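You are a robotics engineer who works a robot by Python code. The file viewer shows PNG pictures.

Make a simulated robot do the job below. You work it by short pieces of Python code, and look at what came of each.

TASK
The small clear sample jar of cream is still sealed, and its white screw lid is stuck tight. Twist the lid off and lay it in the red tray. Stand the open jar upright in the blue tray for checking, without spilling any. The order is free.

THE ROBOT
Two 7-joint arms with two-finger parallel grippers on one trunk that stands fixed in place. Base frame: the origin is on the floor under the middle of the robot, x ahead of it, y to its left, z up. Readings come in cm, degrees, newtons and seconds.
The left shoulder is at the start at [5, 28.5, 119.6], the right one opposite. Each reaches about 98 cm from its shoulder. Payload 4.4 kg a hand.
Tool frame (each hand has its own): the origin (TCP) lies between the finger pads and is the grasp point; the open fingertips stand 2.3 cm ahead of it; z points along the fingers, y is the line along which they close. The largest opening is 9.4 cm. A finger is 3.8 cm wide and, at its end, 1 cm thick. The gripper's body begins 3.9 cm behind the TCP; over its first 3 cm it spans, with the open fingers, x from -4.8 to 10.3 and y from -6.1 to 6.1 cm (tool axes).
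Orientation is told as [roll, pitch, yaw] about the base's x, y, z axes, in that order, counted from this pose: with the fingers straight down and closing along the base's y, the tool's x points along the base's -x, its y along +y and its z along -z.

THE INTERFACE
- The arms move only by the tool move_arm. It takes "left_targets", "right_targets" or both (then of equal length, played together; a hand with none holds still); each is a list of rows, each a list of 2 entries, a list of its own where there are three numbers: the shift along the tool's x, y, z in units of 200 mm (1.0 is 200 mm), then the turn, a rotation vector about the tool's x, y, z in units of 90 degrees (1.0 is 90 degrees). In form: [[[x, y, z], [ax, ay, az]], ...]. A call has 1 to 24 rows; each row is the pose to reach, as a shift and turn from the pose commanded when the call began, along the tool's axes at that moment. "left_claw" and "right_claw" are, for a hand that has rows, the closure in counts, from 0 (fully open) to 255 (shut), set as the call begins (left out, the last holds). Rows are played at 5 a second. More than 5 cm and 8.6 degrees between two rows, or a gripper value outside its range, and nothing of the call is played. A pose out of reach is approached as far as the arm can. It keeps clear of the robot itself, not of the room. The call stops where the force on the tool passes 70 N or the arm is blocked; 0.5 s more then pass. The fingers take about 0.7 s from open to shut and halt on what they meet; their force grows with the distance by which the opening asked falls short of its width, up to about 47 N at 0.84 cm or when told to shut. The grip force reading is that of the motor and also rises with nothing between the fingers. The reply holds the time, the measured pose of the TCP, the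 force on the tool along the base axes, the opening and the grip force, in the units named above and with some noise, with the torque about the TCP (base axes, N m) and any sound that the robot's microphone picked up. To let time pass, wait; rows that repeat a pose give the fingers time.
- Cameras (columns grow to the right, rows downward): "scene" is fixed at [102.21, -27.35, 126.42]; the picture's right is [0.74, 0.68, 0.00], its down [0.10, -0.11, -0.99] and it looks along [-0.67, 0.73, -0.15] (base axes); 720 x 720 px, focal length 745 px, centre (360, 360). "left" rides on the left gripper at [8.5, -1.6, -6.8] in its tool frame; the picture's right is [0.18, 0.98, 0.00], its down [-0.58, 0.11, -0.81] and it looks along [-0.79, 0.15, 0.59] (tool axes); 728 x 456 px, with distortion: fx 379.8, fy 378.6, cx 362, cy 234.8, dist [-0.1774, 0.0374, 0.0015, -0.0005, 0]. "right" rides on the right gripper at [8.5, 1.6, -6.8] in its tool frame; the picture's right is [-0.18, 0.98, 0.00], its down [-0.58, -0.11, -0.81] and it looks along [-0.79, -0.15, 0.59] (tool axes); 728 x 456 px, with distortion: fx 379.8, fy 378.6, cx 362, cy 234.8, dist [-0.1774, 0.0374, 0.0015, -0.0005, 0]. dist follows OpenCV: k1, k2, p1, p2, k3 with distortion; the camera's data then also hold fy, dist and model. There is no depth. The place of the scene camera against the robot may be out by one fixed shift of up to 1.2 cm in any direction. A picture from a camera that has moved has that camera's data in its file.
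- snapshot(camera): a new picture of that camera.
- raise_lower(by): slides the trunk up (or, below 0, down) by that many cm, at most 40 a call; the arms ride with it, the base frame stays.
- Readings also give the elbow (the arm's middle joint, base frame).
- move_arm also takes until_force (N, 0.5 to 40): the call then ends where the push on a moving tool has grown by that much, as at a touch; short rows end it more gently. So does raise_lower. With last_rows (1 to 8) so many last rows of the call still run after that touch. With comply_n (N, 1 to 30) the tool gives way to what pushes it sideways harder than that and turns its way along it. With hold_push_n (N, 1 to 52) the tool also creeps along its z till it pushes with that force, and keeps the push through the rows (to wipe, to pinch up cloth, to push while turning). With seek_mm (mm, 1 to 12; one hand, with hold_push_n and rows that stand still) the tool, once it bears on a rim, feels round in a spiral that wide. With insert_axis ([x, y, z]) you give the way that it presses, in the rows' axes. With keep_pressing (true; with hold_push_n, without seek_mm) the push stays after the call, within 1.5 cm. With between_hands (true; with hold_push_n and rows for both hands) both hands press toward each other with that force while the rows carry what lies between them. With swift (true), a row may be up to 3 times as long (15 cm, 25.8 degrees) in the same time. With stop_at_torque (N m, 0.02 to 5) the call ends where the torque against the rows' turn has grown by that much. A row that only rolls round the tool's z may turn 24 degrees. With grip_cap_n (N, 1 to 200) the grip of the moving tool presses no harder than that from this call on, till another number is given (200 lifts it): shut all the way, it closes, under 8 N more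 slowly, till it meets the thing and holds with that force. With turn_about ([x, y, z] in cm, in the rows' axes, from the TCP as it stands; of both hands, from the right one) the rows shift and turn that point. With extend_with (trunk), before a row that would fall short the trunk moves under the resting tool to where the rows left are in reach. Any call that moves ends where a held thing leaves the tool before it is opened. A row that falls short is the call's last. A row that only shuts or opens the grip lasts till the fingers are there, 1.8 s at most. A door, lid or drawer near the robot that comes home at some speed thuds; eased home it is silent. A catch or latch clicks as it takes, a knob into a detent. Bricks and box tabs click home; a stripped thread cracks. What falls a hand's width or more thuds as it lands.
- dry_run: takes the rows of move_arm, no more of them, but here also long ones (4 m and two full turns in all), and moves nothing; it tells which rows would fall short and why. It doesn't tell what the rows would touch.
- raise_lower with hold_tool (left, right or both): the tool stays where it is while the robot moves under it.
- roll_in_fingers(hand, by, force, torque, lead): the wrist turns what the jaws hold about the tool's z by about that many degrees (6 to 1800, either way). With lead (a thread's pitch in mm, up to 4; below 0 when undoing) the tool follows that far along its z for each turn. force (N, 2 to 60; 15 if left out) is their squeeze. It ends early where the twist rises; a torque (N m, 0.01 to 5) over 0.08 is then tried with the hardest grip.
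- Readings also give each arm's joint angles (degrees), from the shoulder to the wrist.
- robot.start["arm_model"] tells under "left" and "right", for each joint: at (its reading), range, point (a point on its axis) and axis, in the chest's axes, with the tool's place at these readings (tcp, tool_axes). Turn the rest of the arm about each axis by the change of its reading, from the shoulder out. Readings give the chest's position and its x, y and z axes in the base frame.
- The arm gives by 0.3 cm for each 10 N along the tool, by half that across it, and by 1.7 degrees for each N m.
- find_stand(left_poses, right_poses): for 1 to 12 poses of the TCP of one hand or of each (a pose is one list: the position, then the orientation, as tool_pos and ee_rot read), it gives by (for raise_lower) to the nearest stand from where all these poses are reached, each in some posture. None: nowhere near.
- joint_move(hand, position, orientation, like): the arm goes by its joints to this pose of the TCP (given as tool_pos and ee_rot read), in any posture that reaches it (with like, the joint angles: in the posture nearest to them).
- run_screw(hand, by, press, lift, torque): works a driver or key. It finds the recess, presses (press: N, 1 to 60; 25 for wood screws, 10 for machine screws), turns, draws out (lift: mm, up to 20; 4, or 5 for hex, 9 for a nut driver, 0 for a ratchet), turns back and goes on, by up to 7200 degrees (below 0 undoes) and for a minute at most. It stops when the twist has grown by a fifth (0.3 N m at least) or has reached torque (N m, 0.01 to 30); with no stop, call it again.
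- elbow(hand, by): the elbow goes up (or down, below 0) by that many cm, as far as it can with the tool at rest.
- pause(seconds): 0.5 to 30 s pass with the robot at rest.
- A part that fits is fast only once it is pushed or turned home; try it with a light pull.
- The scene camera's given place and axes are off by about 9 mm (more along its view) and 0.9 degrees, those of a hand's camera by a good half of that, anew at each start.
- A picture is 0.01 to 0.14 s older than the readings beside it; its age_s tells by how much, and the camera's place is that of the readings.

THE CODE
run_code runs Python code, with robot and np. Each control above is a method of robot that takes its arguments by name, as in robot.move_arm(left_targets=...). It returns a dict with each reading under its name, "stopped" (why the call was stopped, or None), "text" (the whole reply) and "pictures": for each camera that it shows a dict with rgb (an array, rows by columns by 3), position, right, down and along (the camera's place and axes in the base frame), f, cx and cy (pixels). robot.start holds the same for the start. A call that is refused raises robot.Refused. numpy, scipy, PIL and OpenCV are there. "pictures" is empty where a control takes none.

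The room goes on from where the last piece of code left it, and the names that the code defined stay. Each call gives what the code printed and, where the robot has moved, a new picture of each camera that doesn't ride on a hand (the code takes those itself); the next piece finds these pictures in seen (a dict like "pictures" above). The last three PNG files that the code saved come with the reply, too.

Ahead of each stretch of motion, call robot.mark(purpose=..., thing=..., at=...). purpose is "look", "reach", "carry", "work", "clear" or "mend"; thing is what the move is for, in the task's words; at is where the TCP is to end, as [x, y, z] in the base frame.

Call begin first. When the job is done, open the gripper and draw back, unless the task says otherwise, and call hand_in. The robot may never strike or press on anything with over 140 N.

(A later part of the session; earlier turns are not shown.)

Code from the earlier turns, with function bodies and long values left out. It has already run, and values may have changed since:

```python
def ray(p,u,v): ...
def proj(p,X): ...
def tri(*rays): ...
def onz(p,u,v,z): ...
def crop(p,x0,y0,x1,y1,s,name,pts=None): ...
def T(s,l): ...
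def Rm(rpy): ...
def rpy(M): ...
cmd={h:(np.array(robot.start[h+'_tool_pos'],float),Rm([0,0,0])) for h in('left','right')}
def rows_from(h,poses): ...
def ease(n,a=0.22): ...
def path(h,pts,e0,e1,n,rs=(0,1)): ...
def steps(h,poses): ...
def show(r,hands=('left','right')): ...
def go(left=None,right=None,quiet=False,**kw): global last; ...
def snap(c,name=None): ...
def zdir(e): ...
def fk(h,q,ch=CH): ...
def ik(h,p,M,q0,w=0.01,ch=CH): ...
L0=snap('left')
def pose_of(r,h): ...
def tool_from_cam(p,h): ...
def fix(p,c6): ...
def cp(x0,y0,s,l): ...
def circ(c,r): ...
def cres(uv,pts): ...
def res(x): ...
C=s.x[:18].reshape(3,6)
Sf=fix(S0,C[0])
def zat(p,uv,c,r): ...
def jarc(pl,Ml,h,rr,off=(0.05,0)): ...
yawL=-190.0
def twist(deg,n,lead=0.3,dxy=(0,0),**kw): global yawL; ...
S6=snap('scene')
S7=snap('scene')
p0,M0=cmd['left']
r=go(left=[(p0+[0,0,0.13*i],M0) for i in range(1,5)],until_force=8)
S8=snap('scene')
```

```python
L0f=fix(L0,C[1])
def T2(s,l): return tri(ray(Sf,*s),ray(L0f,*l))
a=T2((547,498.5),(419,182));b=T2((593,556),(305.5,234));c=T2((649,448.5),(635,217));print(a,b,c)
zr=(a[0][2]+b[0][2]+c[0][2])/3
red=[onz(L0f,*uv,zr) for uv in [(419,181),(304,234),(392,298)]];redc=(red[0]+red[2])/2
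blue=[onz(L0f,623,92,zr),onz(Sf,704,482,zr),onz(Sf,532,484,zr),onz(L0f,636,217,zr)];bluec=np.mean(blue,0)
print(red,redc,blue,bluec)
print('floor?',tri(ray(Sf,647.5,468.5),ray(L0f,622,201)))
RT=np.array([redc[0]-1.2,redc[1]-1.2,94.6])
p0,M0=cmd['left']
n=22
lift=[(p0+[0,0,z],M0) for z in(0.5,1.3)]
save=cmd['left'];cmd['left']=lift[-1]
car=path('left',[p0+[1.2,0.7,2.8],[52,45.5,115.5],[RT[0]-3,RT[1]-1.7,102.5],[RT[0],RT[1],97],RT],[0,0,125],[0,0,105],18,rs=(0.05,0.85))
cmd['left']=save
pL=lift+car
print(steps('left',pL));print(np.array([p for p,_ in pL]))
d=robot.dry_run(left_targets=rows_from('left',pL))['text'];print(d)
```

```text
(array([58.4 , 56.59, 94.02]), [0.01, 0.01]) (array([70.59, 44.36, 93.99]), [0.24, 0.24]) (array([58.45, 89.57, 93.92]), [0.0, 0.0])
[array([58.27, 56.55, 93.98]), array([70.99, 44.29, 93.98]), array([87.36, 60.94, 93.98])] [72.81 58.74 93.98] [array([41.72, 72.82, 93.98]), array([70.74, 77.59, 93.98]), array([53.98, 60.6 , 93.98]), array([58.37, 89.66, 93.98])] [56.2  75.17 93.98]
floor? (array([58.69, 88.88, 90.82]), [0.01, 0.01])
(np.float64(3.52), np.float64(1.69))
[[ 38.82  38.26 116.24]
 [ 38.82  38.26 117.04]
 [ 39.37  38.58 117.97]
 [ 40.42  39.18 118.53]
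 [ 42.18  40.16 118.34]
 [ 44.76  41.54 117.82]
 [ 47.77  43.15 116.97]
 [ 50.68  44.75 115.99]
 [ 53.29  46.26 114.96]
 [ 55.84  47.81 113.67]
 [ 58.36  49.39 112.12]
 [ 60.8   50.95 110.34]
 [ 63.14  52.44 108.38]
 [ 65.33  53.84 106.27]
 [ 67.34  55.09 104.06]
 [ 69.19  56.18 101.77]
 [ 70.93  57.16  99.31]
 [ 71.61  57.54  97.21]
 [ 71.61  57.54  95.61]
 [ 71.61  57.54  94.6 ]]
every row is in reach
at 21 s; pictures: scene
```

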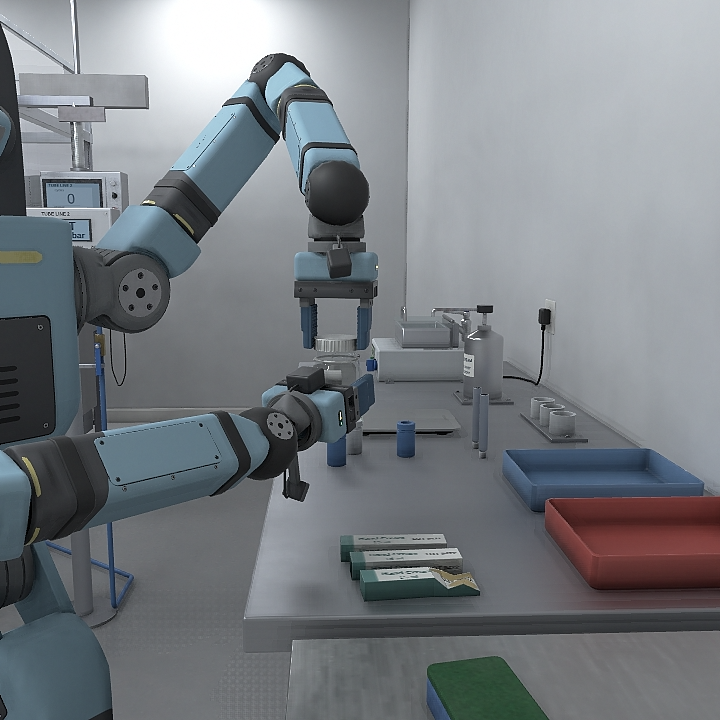

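```python
robot.mark(purpose='carry',thing='white lid, into the red tray',at=[71.6,57.5,93.0])
r=go(left=pL)
if not r['stopped'] and r['left_finger_gap']>5:
    p0,M0=cmd['left']
    r=go(left=[(p0+[0,0,-z],M0) for z in(0.4,0.8,1.05,1.25,1.45,1.65,1.85,2.05,2.25)],until_force=3)
L9=snap('left','l9.png');S9=snap('scene')
crop(S9,540,380,720,600,5,'a.png')
crop(S9,280,320,390,400,10,'b.png')
```

```text
t 25.2 stopped None
  left tool_pos=[71.73, 57.38, 94.47] ee_rot=[0.2, -0.2, 105.0] wrist_force=[0.2, -1.0, 0.2] wrist_torque=[-0.01, -0.03, 0.01] finger_gap=5.43 gripper_force=46.3 joint angles=[-66.9, 146.3, 13.1, 59.5, 149.3, -55.9, 96.7] elbow=[38.26, 51.58, 131.61]
  right tool_pos=[38.71, 37.99, 107.9] ee_rot=[179.8, -80.2, -75.1] wrist_force=[0.0, 0.6, 0.5] wrist_torque=[0.0, 0.0, -0.01] finger_gap=6.35 gripper_force=47.1 joint angles=[73.0, -12.6, -94.0, 80.5, -146.3, -16.6, -139.3] elbow=[43.68, -17.48, 107.95]
  {"left joints allow a turn about the tool's z of": [270.0, -70.0], 'trunk travel left (down, up)': [-27.5, 28.8], 'chest position': [-0.06, 0.02, 119.7]}
t 26.0 stopped None
  left tool_pos=[71.45, 57.41, 94.25] ee_rot=[0.2, -0.2, 105.1] wrist_force=[-0.8, 1.8, 0.5] wrist_torque=[-0.01, 0.01, 0.0] finger_gap=5.43 gripper_force=47.3 joint angles=[-66.7, 146.6, 12.1, 59.8, 150.3, -55.3, 96.3] elbow=[38.64, 51.49, 131.8]
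  right tool_pos=[38.73, 37.99, 107.91] ee_rot=[179.8, -80.2, -75.0] wrist_force=[-0.3, -0.4, -0.1] wrist_torque=[0.03, 0.0, -0.01] finger_gap=6.35 gripper_force=46.4 joint angles=[73.0, -12.6, -93.9, 80.5, -146.3, -16.6, -139.3] elbow=[43.65, -17.63, 107.96]
  {'left hand out of reach, approached as far as the arm can': 'row 2 (row 2: joint 1, 2 at its end (1 is at the shoulder); short by 0.5 cm and 0.0 degrees)', "left joints allow a turn about the tool's z of": [270.0, -70.0], 'trunk travel left (down, up)': [-27.5, 28.8], 'chest position': [-0.04, 0.02, 119.65]}
at 26 s; pictures: scene, l9.png, a.png, b.png
```

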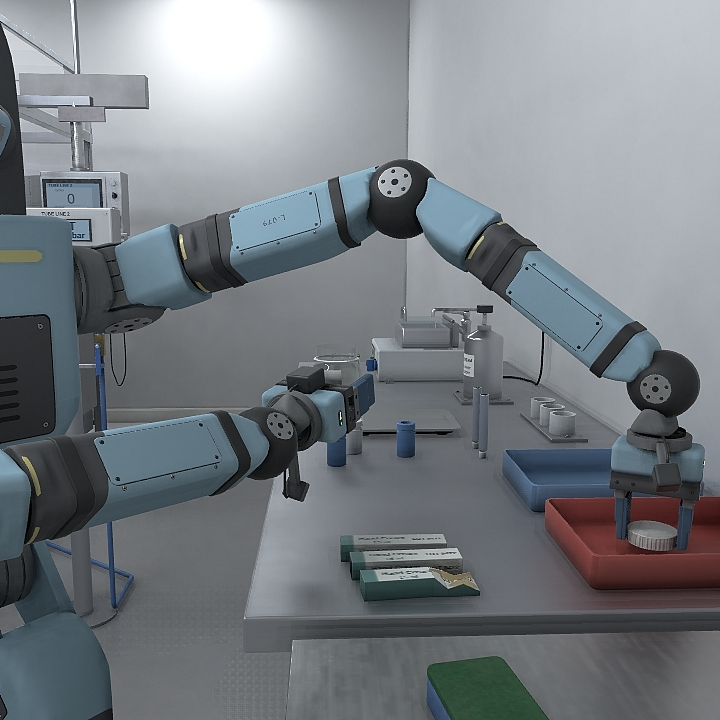

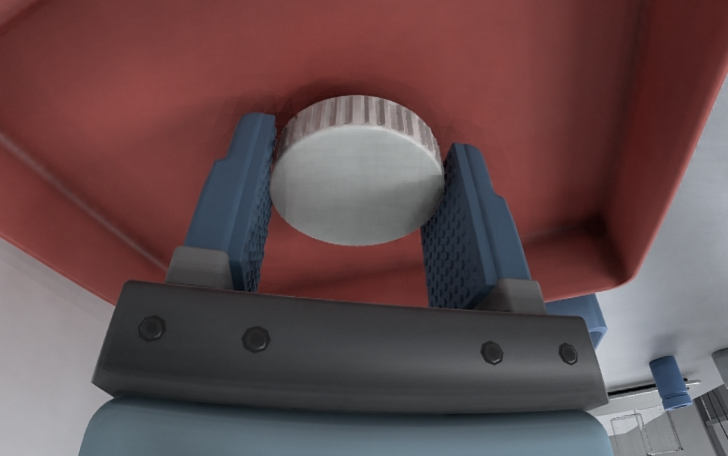

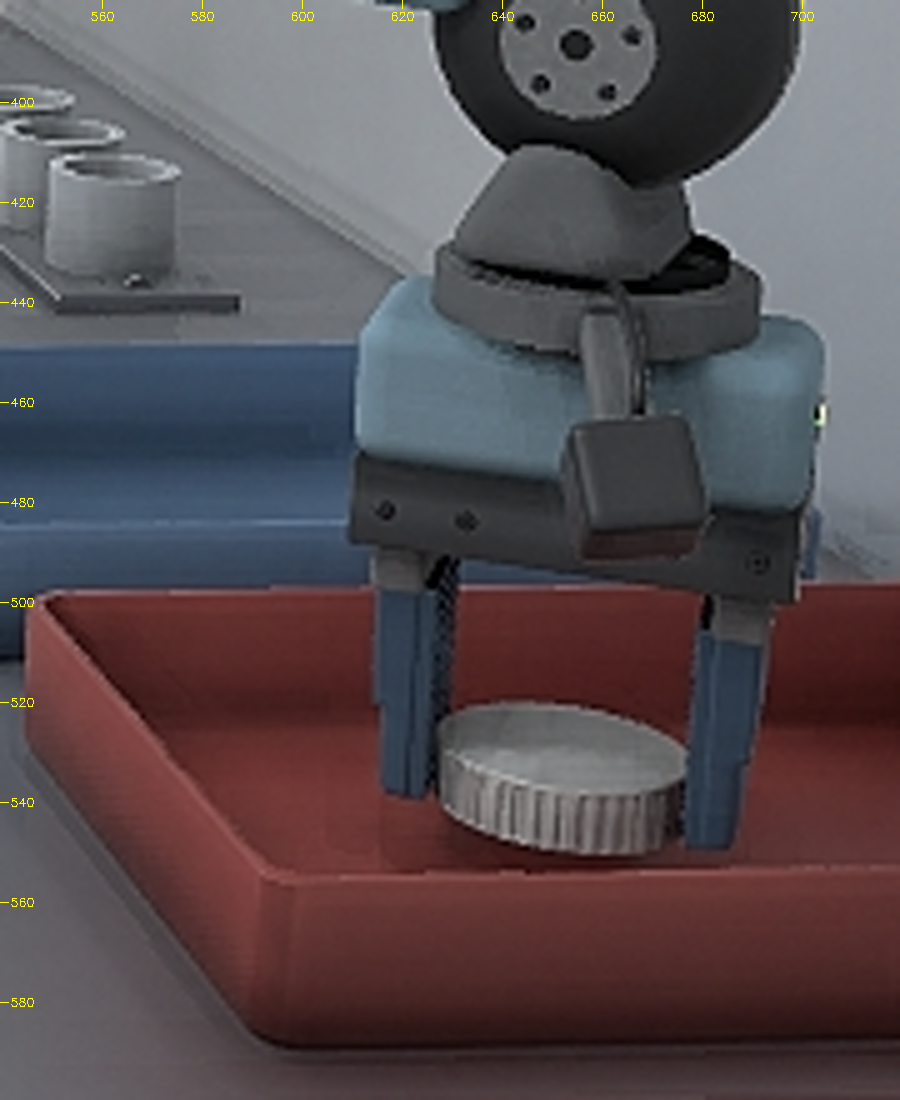

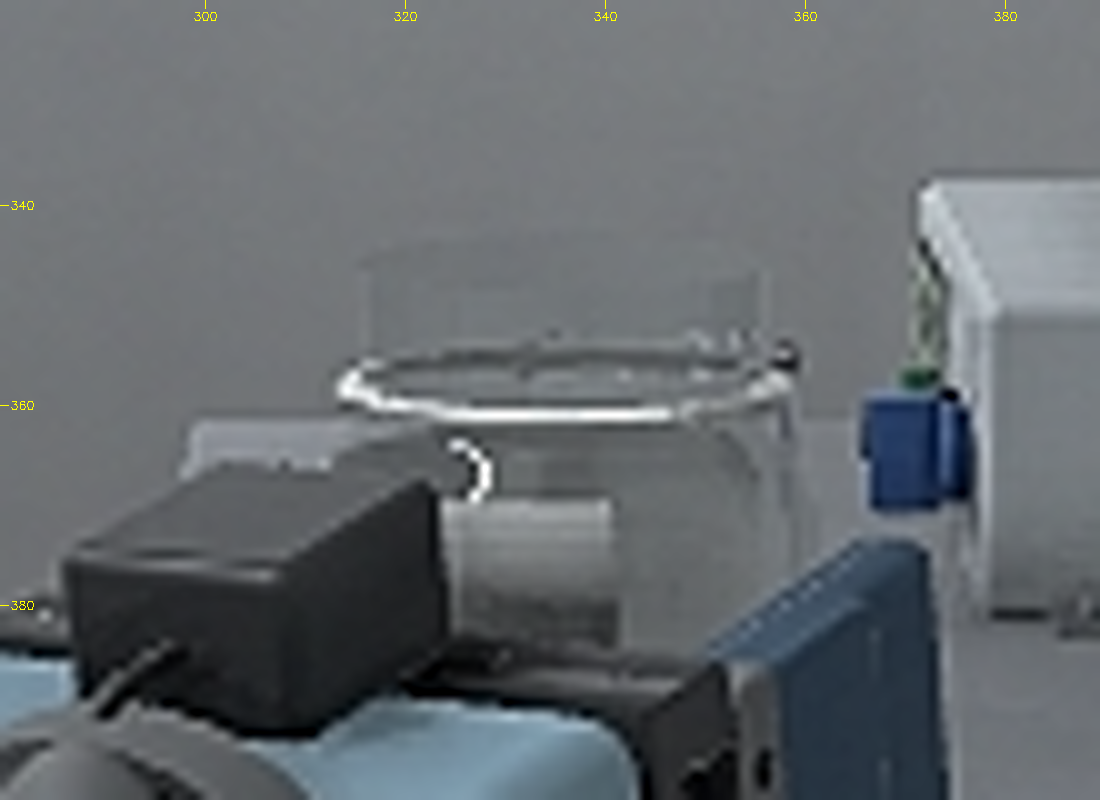

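```python
robot.mark(purpose='carry',thing='white lid, into the red tray',at=[71.5,57.4,93.0])
r=robot.elbow(hand='left',by=-9);show(r)
cmd['left']=pose_of(r,'left')
p0=cmd['left'][0];M0=Rm([0,0,105])
dn=[(p0+[0,0,-z],M0) for z in(0.35,0.65,0.9,1.1,1.3,1.5,1.7,1.9)]
d=robot.dry_run(left_targets=rows_from('left',dn))['text'];print(d)
if 'every row' in d and r['left_finger_gap']>5:
    r=go(left=dn,until_force=3)
L10=snap('left','l10.png');S10=snap('scene')
crop(S10,540,380,720,600,5,'a.png')
```

```text
t 26.4 stopped None
  left tool_pos=[71.46, 57.4, 94.23] ee_rot=[0.2, -0.2, 105.1] wrist_force=[0.1, -0.3, -0.3] wrist_torque=[-0.01, 0.0, 0.0] finger_gap=5.43 gripper_force=47.0 joint angles=[-66.7, 146.6, 12.1, 59.8, 150.3, -55.3, 96.3] elbow=[38.64, 51.49, 131.8]
  right tool_pos=[38.75, 37.98, 107.9] ee_rot=[179.8, -80.2, -74.9] wrist_force=[0.3, 0.5, -0.4] wrist_torque=[0.02, 0.0, 0.01] finger_gap=6.35 gripper_force=46.7 joint angles=[73.0, -12.5, -93.9, 80.5, -146.3, -16.6, -139.3] elbow=[43.65, -17.63, 107.96]
  {'left hand out of reach, approached as far as the arm can': 'row 1', 'trunk travel left (down, up)': [-27.5, 28.8], 'chest position': [-0.03, 0.02, 119.65]}
left hand would fall short: row 3, 4, 5, 6, 7, 8 (row 3: joint 1, 2 at its end (1 is at the shoulder); short by 0.4 cm and 0.0 degrees; another posture of the arm reaches the last pose; with extend_with the robot looks for a place from which the rows are in reach)
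at 26 s; pictures: scene, l10.png, a.png
```

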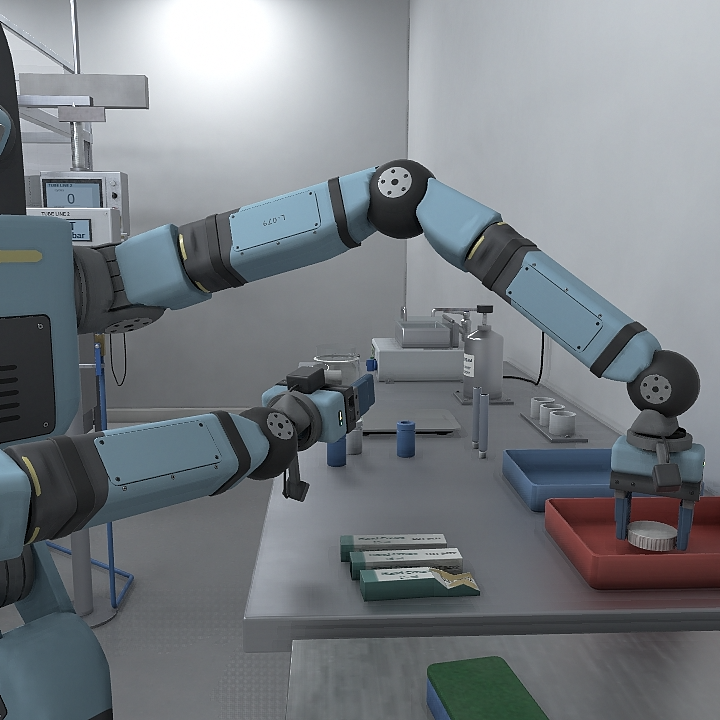

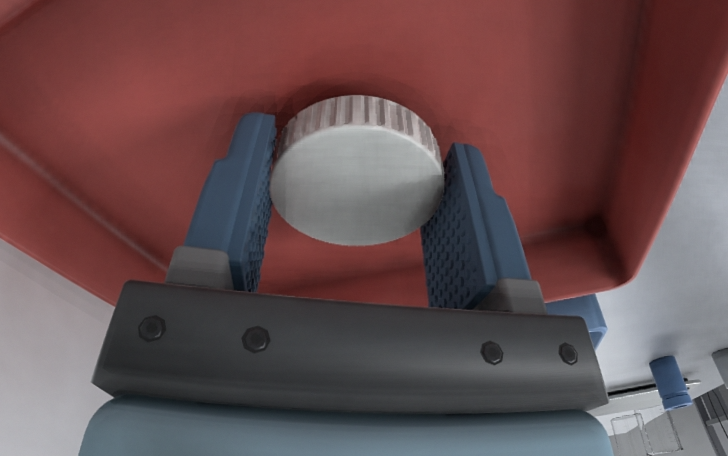

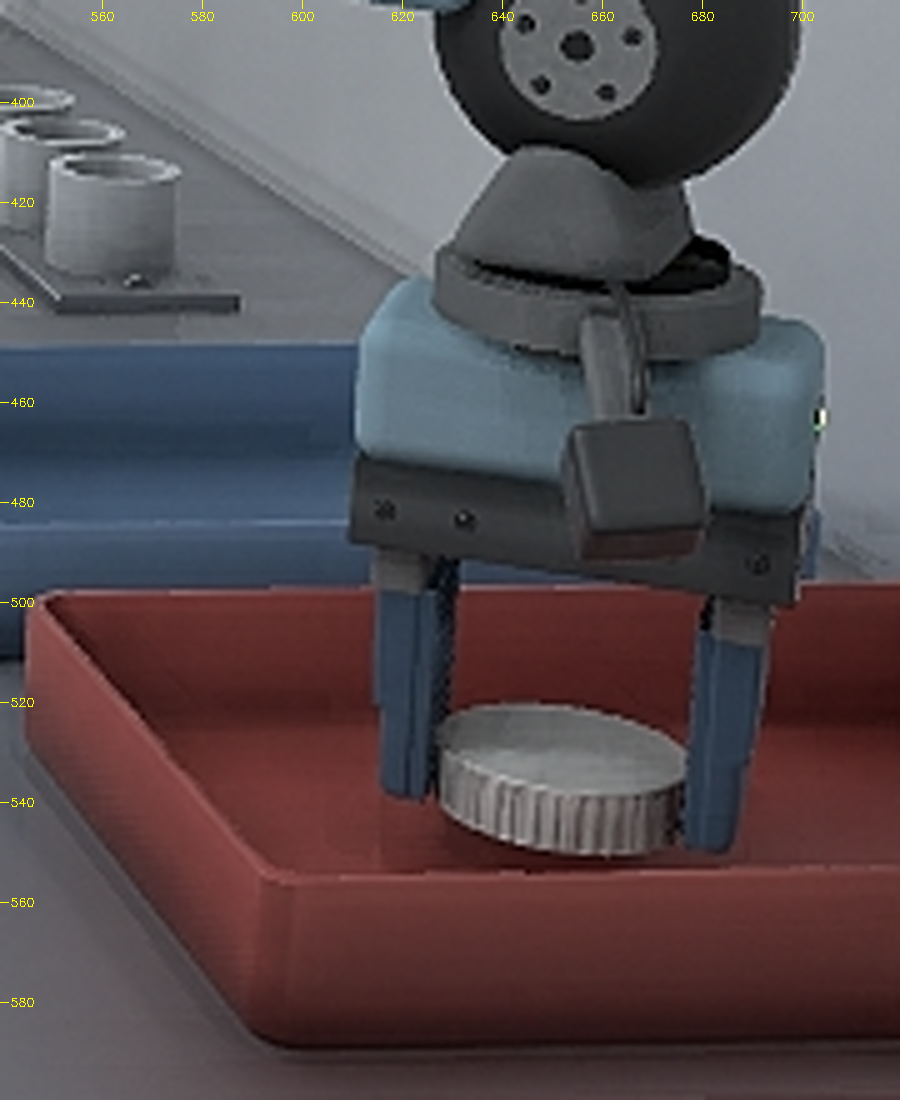

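```python
r=robot.raise_lower(by=-1.8,until_force=3);show(r);last=r
for h in('left','right'): cmd[h]=pose_of(r,h)
L10=snap('left','l10.png');S10=snap('scene')
crop(S10,540,380,720,600,5,'a.png')
```

```text
t 28.1 stopped the force on the tool changed by as much as was asked; the commanded pose is now the measured one
  left tool_pos=[71.52, 57.42, 92.98] ee_rot=[0.2, -0.2, 105.1] wrist_force=[0.0, -0.8, -0.8] wrist_torque=[-0.03, -0.02, -0.01] finger_gap=5.43 gripper_force=46.2 joint angles=[-66.4, 146.7, 11.9, 59.9, 150.5, -55.4, 96.1] elbow=[38.17, 51.13, 130.33]
  right tool_pos=[38.85, 37.92, 106.47] ee_rot=[179.8, -80.3, -75.0] wrist_force=[-0.6, 1.0, -0.4] wrist_torque=[0.02, -0.03, 0.0] finger_gap=6.35 gripper_force=46.6 joint angles=[73.8, -12.6, -94.4, 80.6, -143.9, -16.8, -140.9] elbow=[43.85, -17.21, 106.59]
  {'trunk travel left (down, up)': [-26.1, 30.2], 'chest position': [0.08, 0.1, 118.03]}
at 28 s; pictures: scene, l10.png, a.png
```

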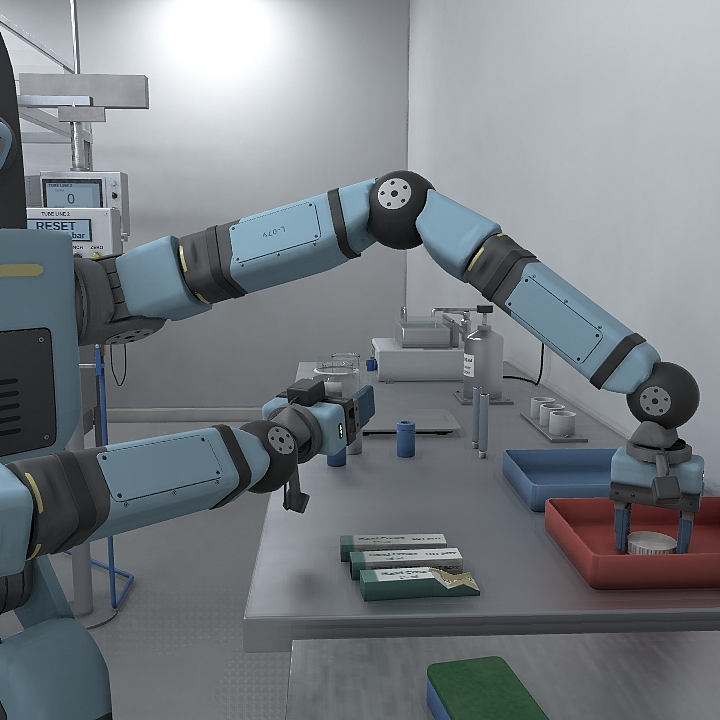

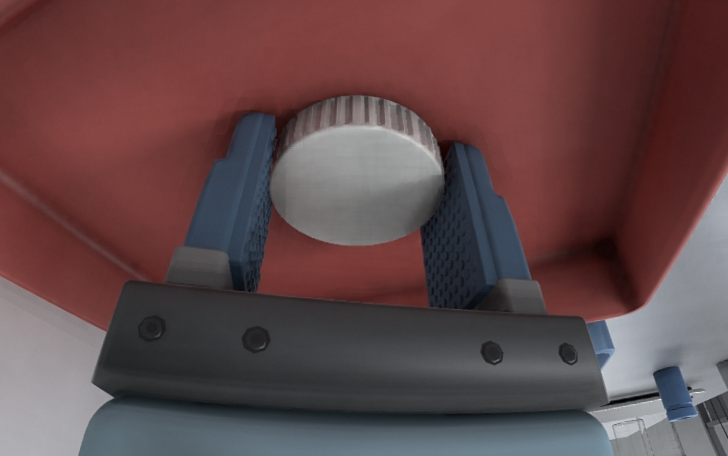

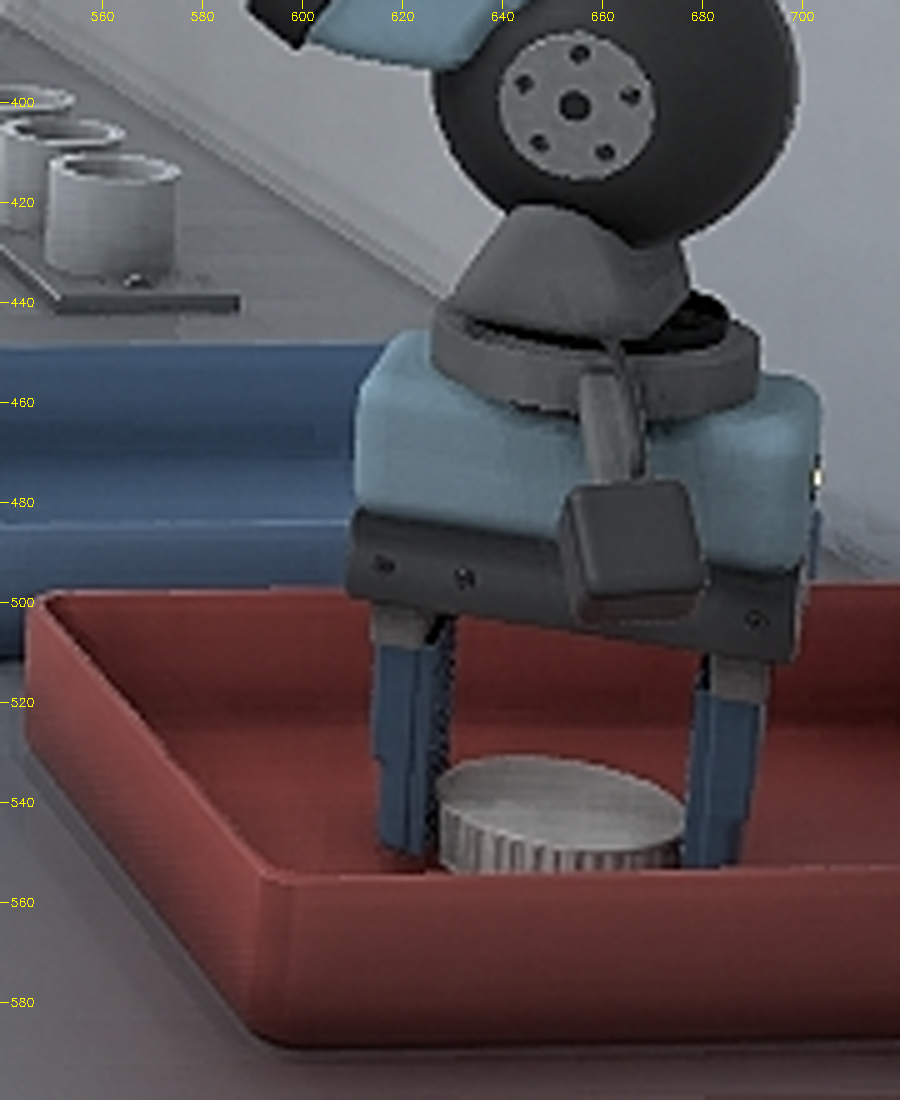

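```python
pr,Mr=cmd['right']
JB=pr[2]-3.04
Jxy=np.array([38.83,38.05]);G=np.array([*Jxy,JB+9.85]);print(G)
BT=np.array([55.4,74.3,90.4+9.85])
p0,M0=cmd['left']
for y1,y2 in[(105,105),(90,60),(60,30),(15,15),(15,-20)]:
    ps=[(p0+[0,0,4],M0),([62,52,108],Rm([0,0,(105+y1)/2])),([48,43,117],Rm([0,0,y1])),(G+[0,0,4],Rm([0,0,y1])),(G,Rm([0,0,y1])),([40,44,G[2]+1],Rm([0,0,y1])),([48,60,111],Rm([0,0,(y1+y2)/2])),(BT+[0,0,6],Rm([0,0,y2])),(BT+[0,0,-1],Rm([0,0,y2]))]
    print(y1,y2,robot.dry_run(left_targets=rows_from('left',ps))['text'])
q=np.array(last['left_joint angles']);ch=np.array([0,0,118.05])
for p,M in ps:
    q,e=ik('left',np.array(p,float),M,q,ch=ch);print(q.round(),round(e,2),fk('left',q,ch)[2][3])
```

```text
[ 38.83  38.05 113.28]
105 105 every row is in reach
90 60 every row is in reach
60 30 every row is in reach
15 15 every row is in reach
15 -20 every row is in reach
[-62. 147.  11.  61. 150. -58.  97.] 0.0 [ 37.21  51.18 132.76]
[-38. 140.  11.  88. 135. -61.  68.] 0.01 [ 26.43  55.36 142.28]
[-13. 132.  13. 114. 127. -71.  43.] 0.01 [ 13.52  59.41 145.25]
[ -1. 132.  10. 130. 128. -70.  52.] 0.01 [  7.6   59.71 146.11]
[ -5. 131.   8. 132. 123. -65.  54.] 0.0 [  9.43  59.97 145.58]
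[  1. 127.   0. 127. 122. -70.  46.] 0.0 [  6.64  61.97 143.45]
[ -8. 118.  -2. 103. 115. -74.   9.] 0.01 [  9.61  65.69 137.12]
[-34. 118.  10.  73. 121. -73. -31.] 0.02 [ 17.83  65.52 133.32]
[-42. 117.  12.  73. 121. -66. -31.] 0.0 [ 19.46  65.81 130.97]
at 28 s; pictures: scene
```

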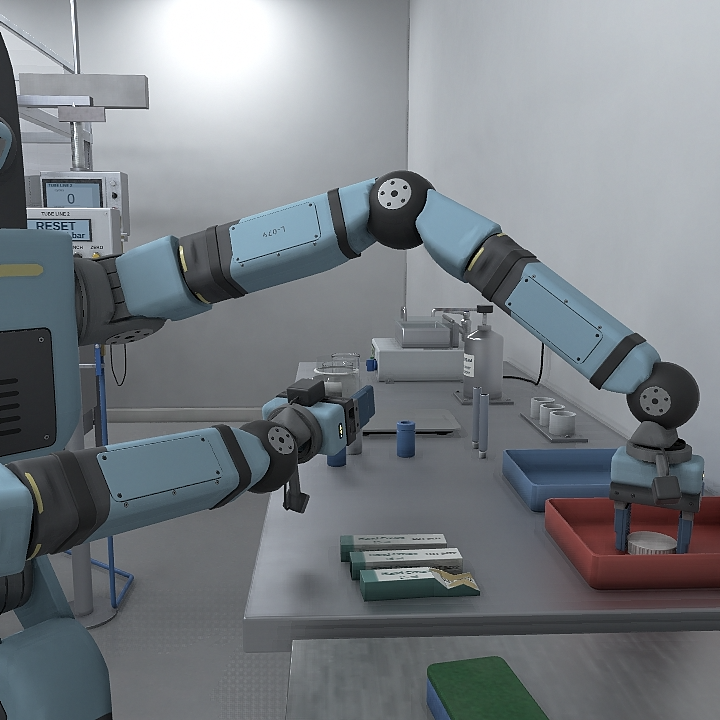

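```python
p0,M0=cmd['left']
robot.mark(purpose='clear',thing='white lid in the red tray',at=(p0+[0,0,3]).round(1).tolist())
r=go(left=[(p0,M0)],left_claw=62)
robot.mark(purpose='reach',thing='neck of the open sample jar',at=G.round(1).tolist())
hov=G+[0,0,3.2]
pL=path('left',[p0+[-0.1,0,3],p0+[-3.5,-2,9.5],[54,47,114.5],[43.5,40.7,118],hov],[0.2,-0.2,105],[0,0,92],18,rs=(0.1,0.9))
print(steps('left',pL));print(np.array([p for p,_ in pL]))
d=robot.dry_run(left_targets=rows_from('left',pL))['text'];print(d)
if 'every row' in d and r['left_finger_gap']>6.5:
    r=go(left=pL)
L11=snap('left','l11.png');S11=snap('scene');R11=snap('right');rd11=r
pr,Mr=pose_of(r,'right');Jc=np.array([*Jxy,pr[2]-3.04])
pts=np.vstack([proj(fix(L11,C[1]),circ(Jc+[0,0,h],rr)[::12]) for h,rr in[(8.8,2.43),(7.2,2.77)]])
crop(L11,230,20,490,260,5,'a.png',pts)
pts=np.vstack([proj(fix(S11,C[0]),circ(Jc+[0,0,h],rr)[::24]) for h,rr in[(8.8,2.43),(7.2,2.77)]])
crop(S11,280,310,390,410,10,'b.png',pts)
```

```text
t 28.7 stopped None
  left tool_pos=[71.51, 57.42, 92.97] ee_rot=[0.2, -0.2, 105.1] wrist_force=[-0.2, -0.2, -0.4] wrist_torque=[-0.02, 0.03, 0.01] finger_gap=7.14 gripper_force=0.0 joint angles=[-66.4, 146.7, 11.9, 59.9, 150.5, -55.4, 96.2] elbow=[38.17, 51.13, 130.33]
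  right tool_pos=[38.85, 37.92, 106.47] ee_rot=[179.7, -80.1, -74.9] wrist_force=[-0.4, -0.1, 0.4] wrist_torque=[0.02, 0.01, 0.01] finger_gap=6.35 gripper_force=46.8 joint angles=[73.8, -12.6, -94.4, 80.6, -143.9, -16.8, -140.9] elbow=[43.85, -17.21, 106.59]
  {"left joints allow a turn about the tool's z of": [260.0, -70.0], 'trunk travel left (down, up)': [-26.1, 30.2], 'chest position': [0.07, 0.1, 118.04]}
(np.float64(3.44), np.float64(1.1))
[[ 71.51  57.42  94.01]
 [ 71.44  57.42  95.67]
 [ 70.98  57.2   97.83]
 [ 69.49  56.31 100.47]
 [ 67.63  55.19 103.  ]
 [ 65.69  54.03 105.35]
 [ 63.54  52.74 107.61]
 [ 61.21  51.34 109.72]
 [ 58.77  49.87 111.62]
 [ 56.26  48.36 113.28]
 [ 53.74  46.84 114.63]
 [ 51.11  45.25 115.88]
 [ 48.35  43.58 117.02]
 [ 45.55  41.9  117.8 ]
 [ 43.02  40.42 117.98]
 [ 41.07  39.31 117.51]
 [ 39.67  38.52 116.9 ]
 [ 38.83  38.05 116.48]]
every row is in reach
t 32.7 stopped None
  left tool_pos=[38.62, 38.18, 116.43] ee_rot=[-0.2, -0.1, 91.9] wrist_force=[-0.2, 0.2, -1.1] wrist_torque=[-0.03, 0.01, -0.03] finger_gap=7.14 gripper_force=0.0 joint angles=[-3.0, 125.8, 12.7, 130.9, 123.0, -73.2, 133.0] elbow=[8.34, 62.36, 142.8]
  right tool_pos=[38.85, 37.92, 106.47] ee_rot=[179.7, -80.2, -75.0] wrist_force=[0.2, -0.3, 0.8] wrist_torque=[0.0, -0.03, -0.03] finger_gap=6.35 gripper_force=47.0 joint angles=[73.7, -12.6, -94.5, 80.6, -144.0, -16.9, -141.0] elbow=[44.17, -17.66, 106.5]
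  {"left joints allow a turn about the tool's z of": [310.0, -50.0], 'trunk travel left (down, up)': [-26.1, 30.2], 'chest position': [0.06, 0.05, 118.24]}
at 33 s; pictures: scene, l11.png, a.png, b.png
```

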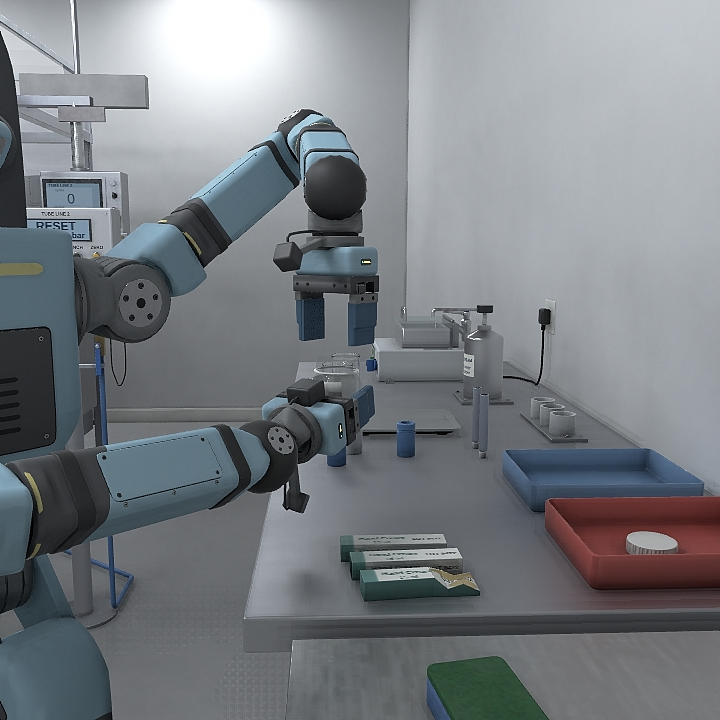

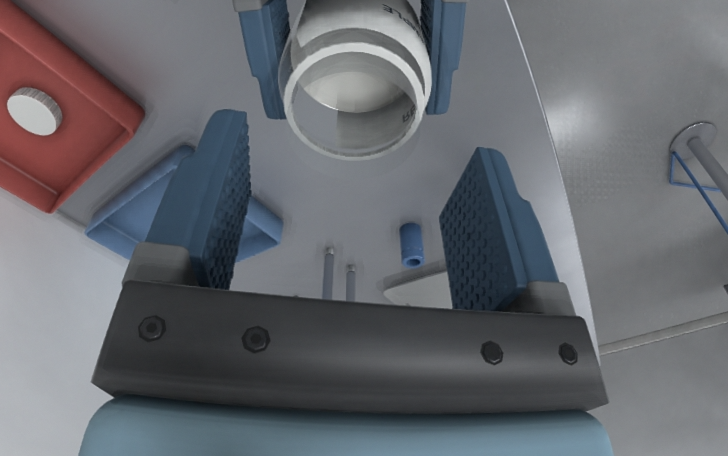

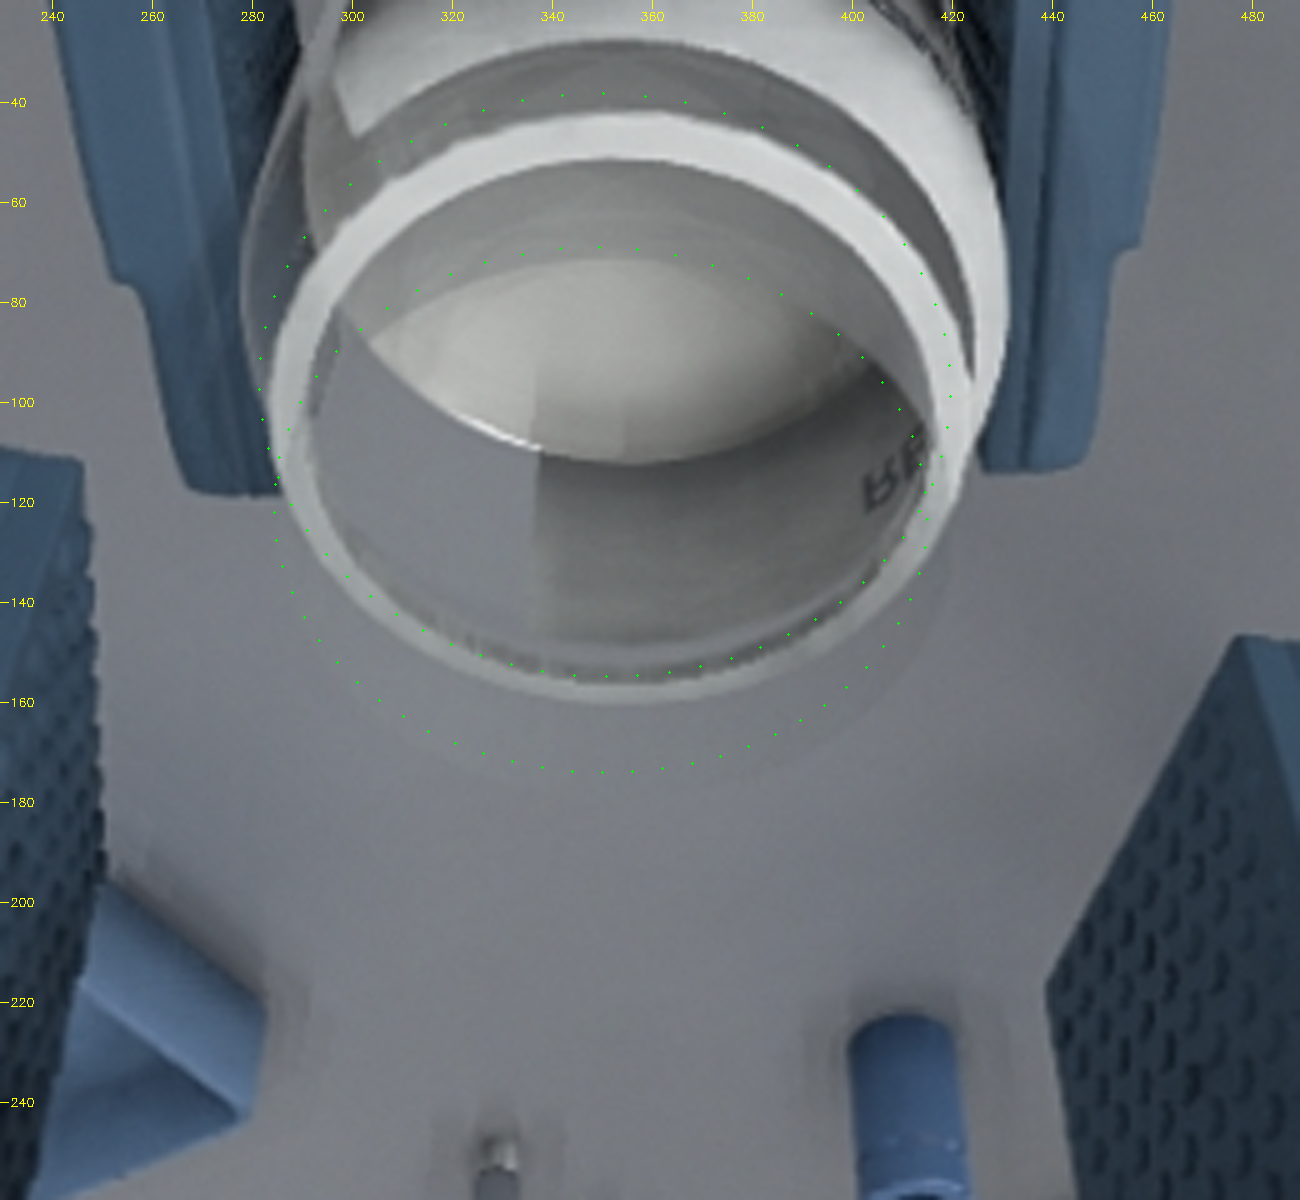

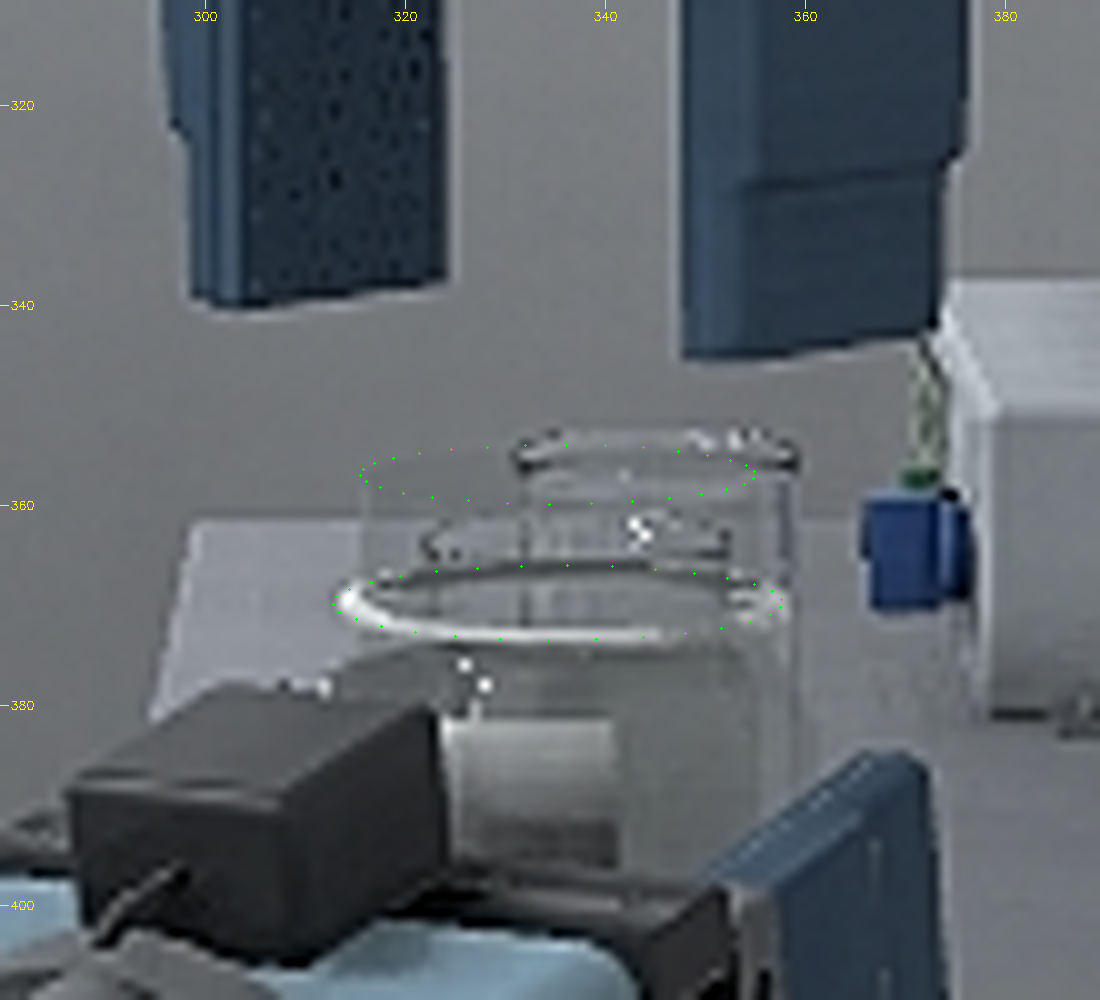

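```python
p0,M0=cmd['left']
robot.mark(purpose='reach',thing='neck of the open sample jar',at=[38.7,38.2,113.3])
r=go(left=[(p0+np.array([0.08,0.05,-3.12])*s_,M0) for s_ in ease(4)])
L12=snap('left');S12=snap('scene')
if not r['stopped'] and abs(r['left_wrist_force'][2])<3:
    r=go(left=[cmd['left']],left_claw=255,grip_cap_n=32)
L13=snap('left','l13.png');S13=snap('scene');rd13=r
crop(L12,200,40,520,280,4,'a.png')
crop(S13,280,310,390,410,10,'b.png')
```

```text
t 34.0 stopped None
  left tool_pos=[38.65, 38.3, 113.27] ee_rot=[-0.1, 0.0, 91.9] wrist_force=[-0.2, -1.2, 0.7] wrist_torque=[-0.02, 0.0, 0.0] finger_gap=7.14 gripper_force=0.0 joint angles=[-6.0, 125.4, 11.1, 132.4, 119.4, -69.5, 134.4] elbow=[9.46, 62.6, 142.47]
  right tool_pos=[38.84, 37.92, 106.47] ee_rot=[179.7, -80.0, -75.0] wrist_force=[0.7, 0.2, -0.5] wrist_torque=[0.01, -0.02, -0.02] finger_gap=6.35 gripper_force=46.9 joint angles=[73.7, -12.6, -94.5, 80.6, -144.0, -16.9, -141.0] elbow=[44.17, -17.66, 106.5]
  {"left joints allow a turn about the tool's z of": [310.0, -50.0], 'trunk travel left (down, up)': [-26.1, 30.2], 'chest position': [0.05, 0.05, 118.24]}
t 35.7 stopped None
  left tool_pos=[38.69, 38.31, 113.24] ee_rot=[-0.2, 0.1, 91.8] wrist_force=[2.2, -0.3, 0.0] wrist_torque=[-0.02, -0.04, 0.0] finger_gap=4.9 gripper_force=28.3 joint angles=[-5.9, 125.3, 11.0, 132.4, 119.3, -69.4, 134.4] elbow=[9.46, 62.6, 142.47]
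  right tool_pos=[38.8, 37.94, 106.47] ee_rot=[-179.2, -80.1, -76.1] wrist_force=[-2.7, 0.5, 0.5] wrist_torque=[-0.02, -0.1, 0.01] finger_gap=6.35 gripper_force=46.5 joint angles=[73.7, -12.6, -94.5, 80.6, -144.0, -16.9, -141.1] elbow=[44.17, -17.66, 106.5]
  {"left joints allow a turn about the tool's z of": [310.0, -50.0], 'trunk travel left (down, up)': [-26.1, 30.2], 'chest position': [0.07, 0.04, 118.24]}
at 36 s; pictures: scene, l13.png, a.png, b.png
```

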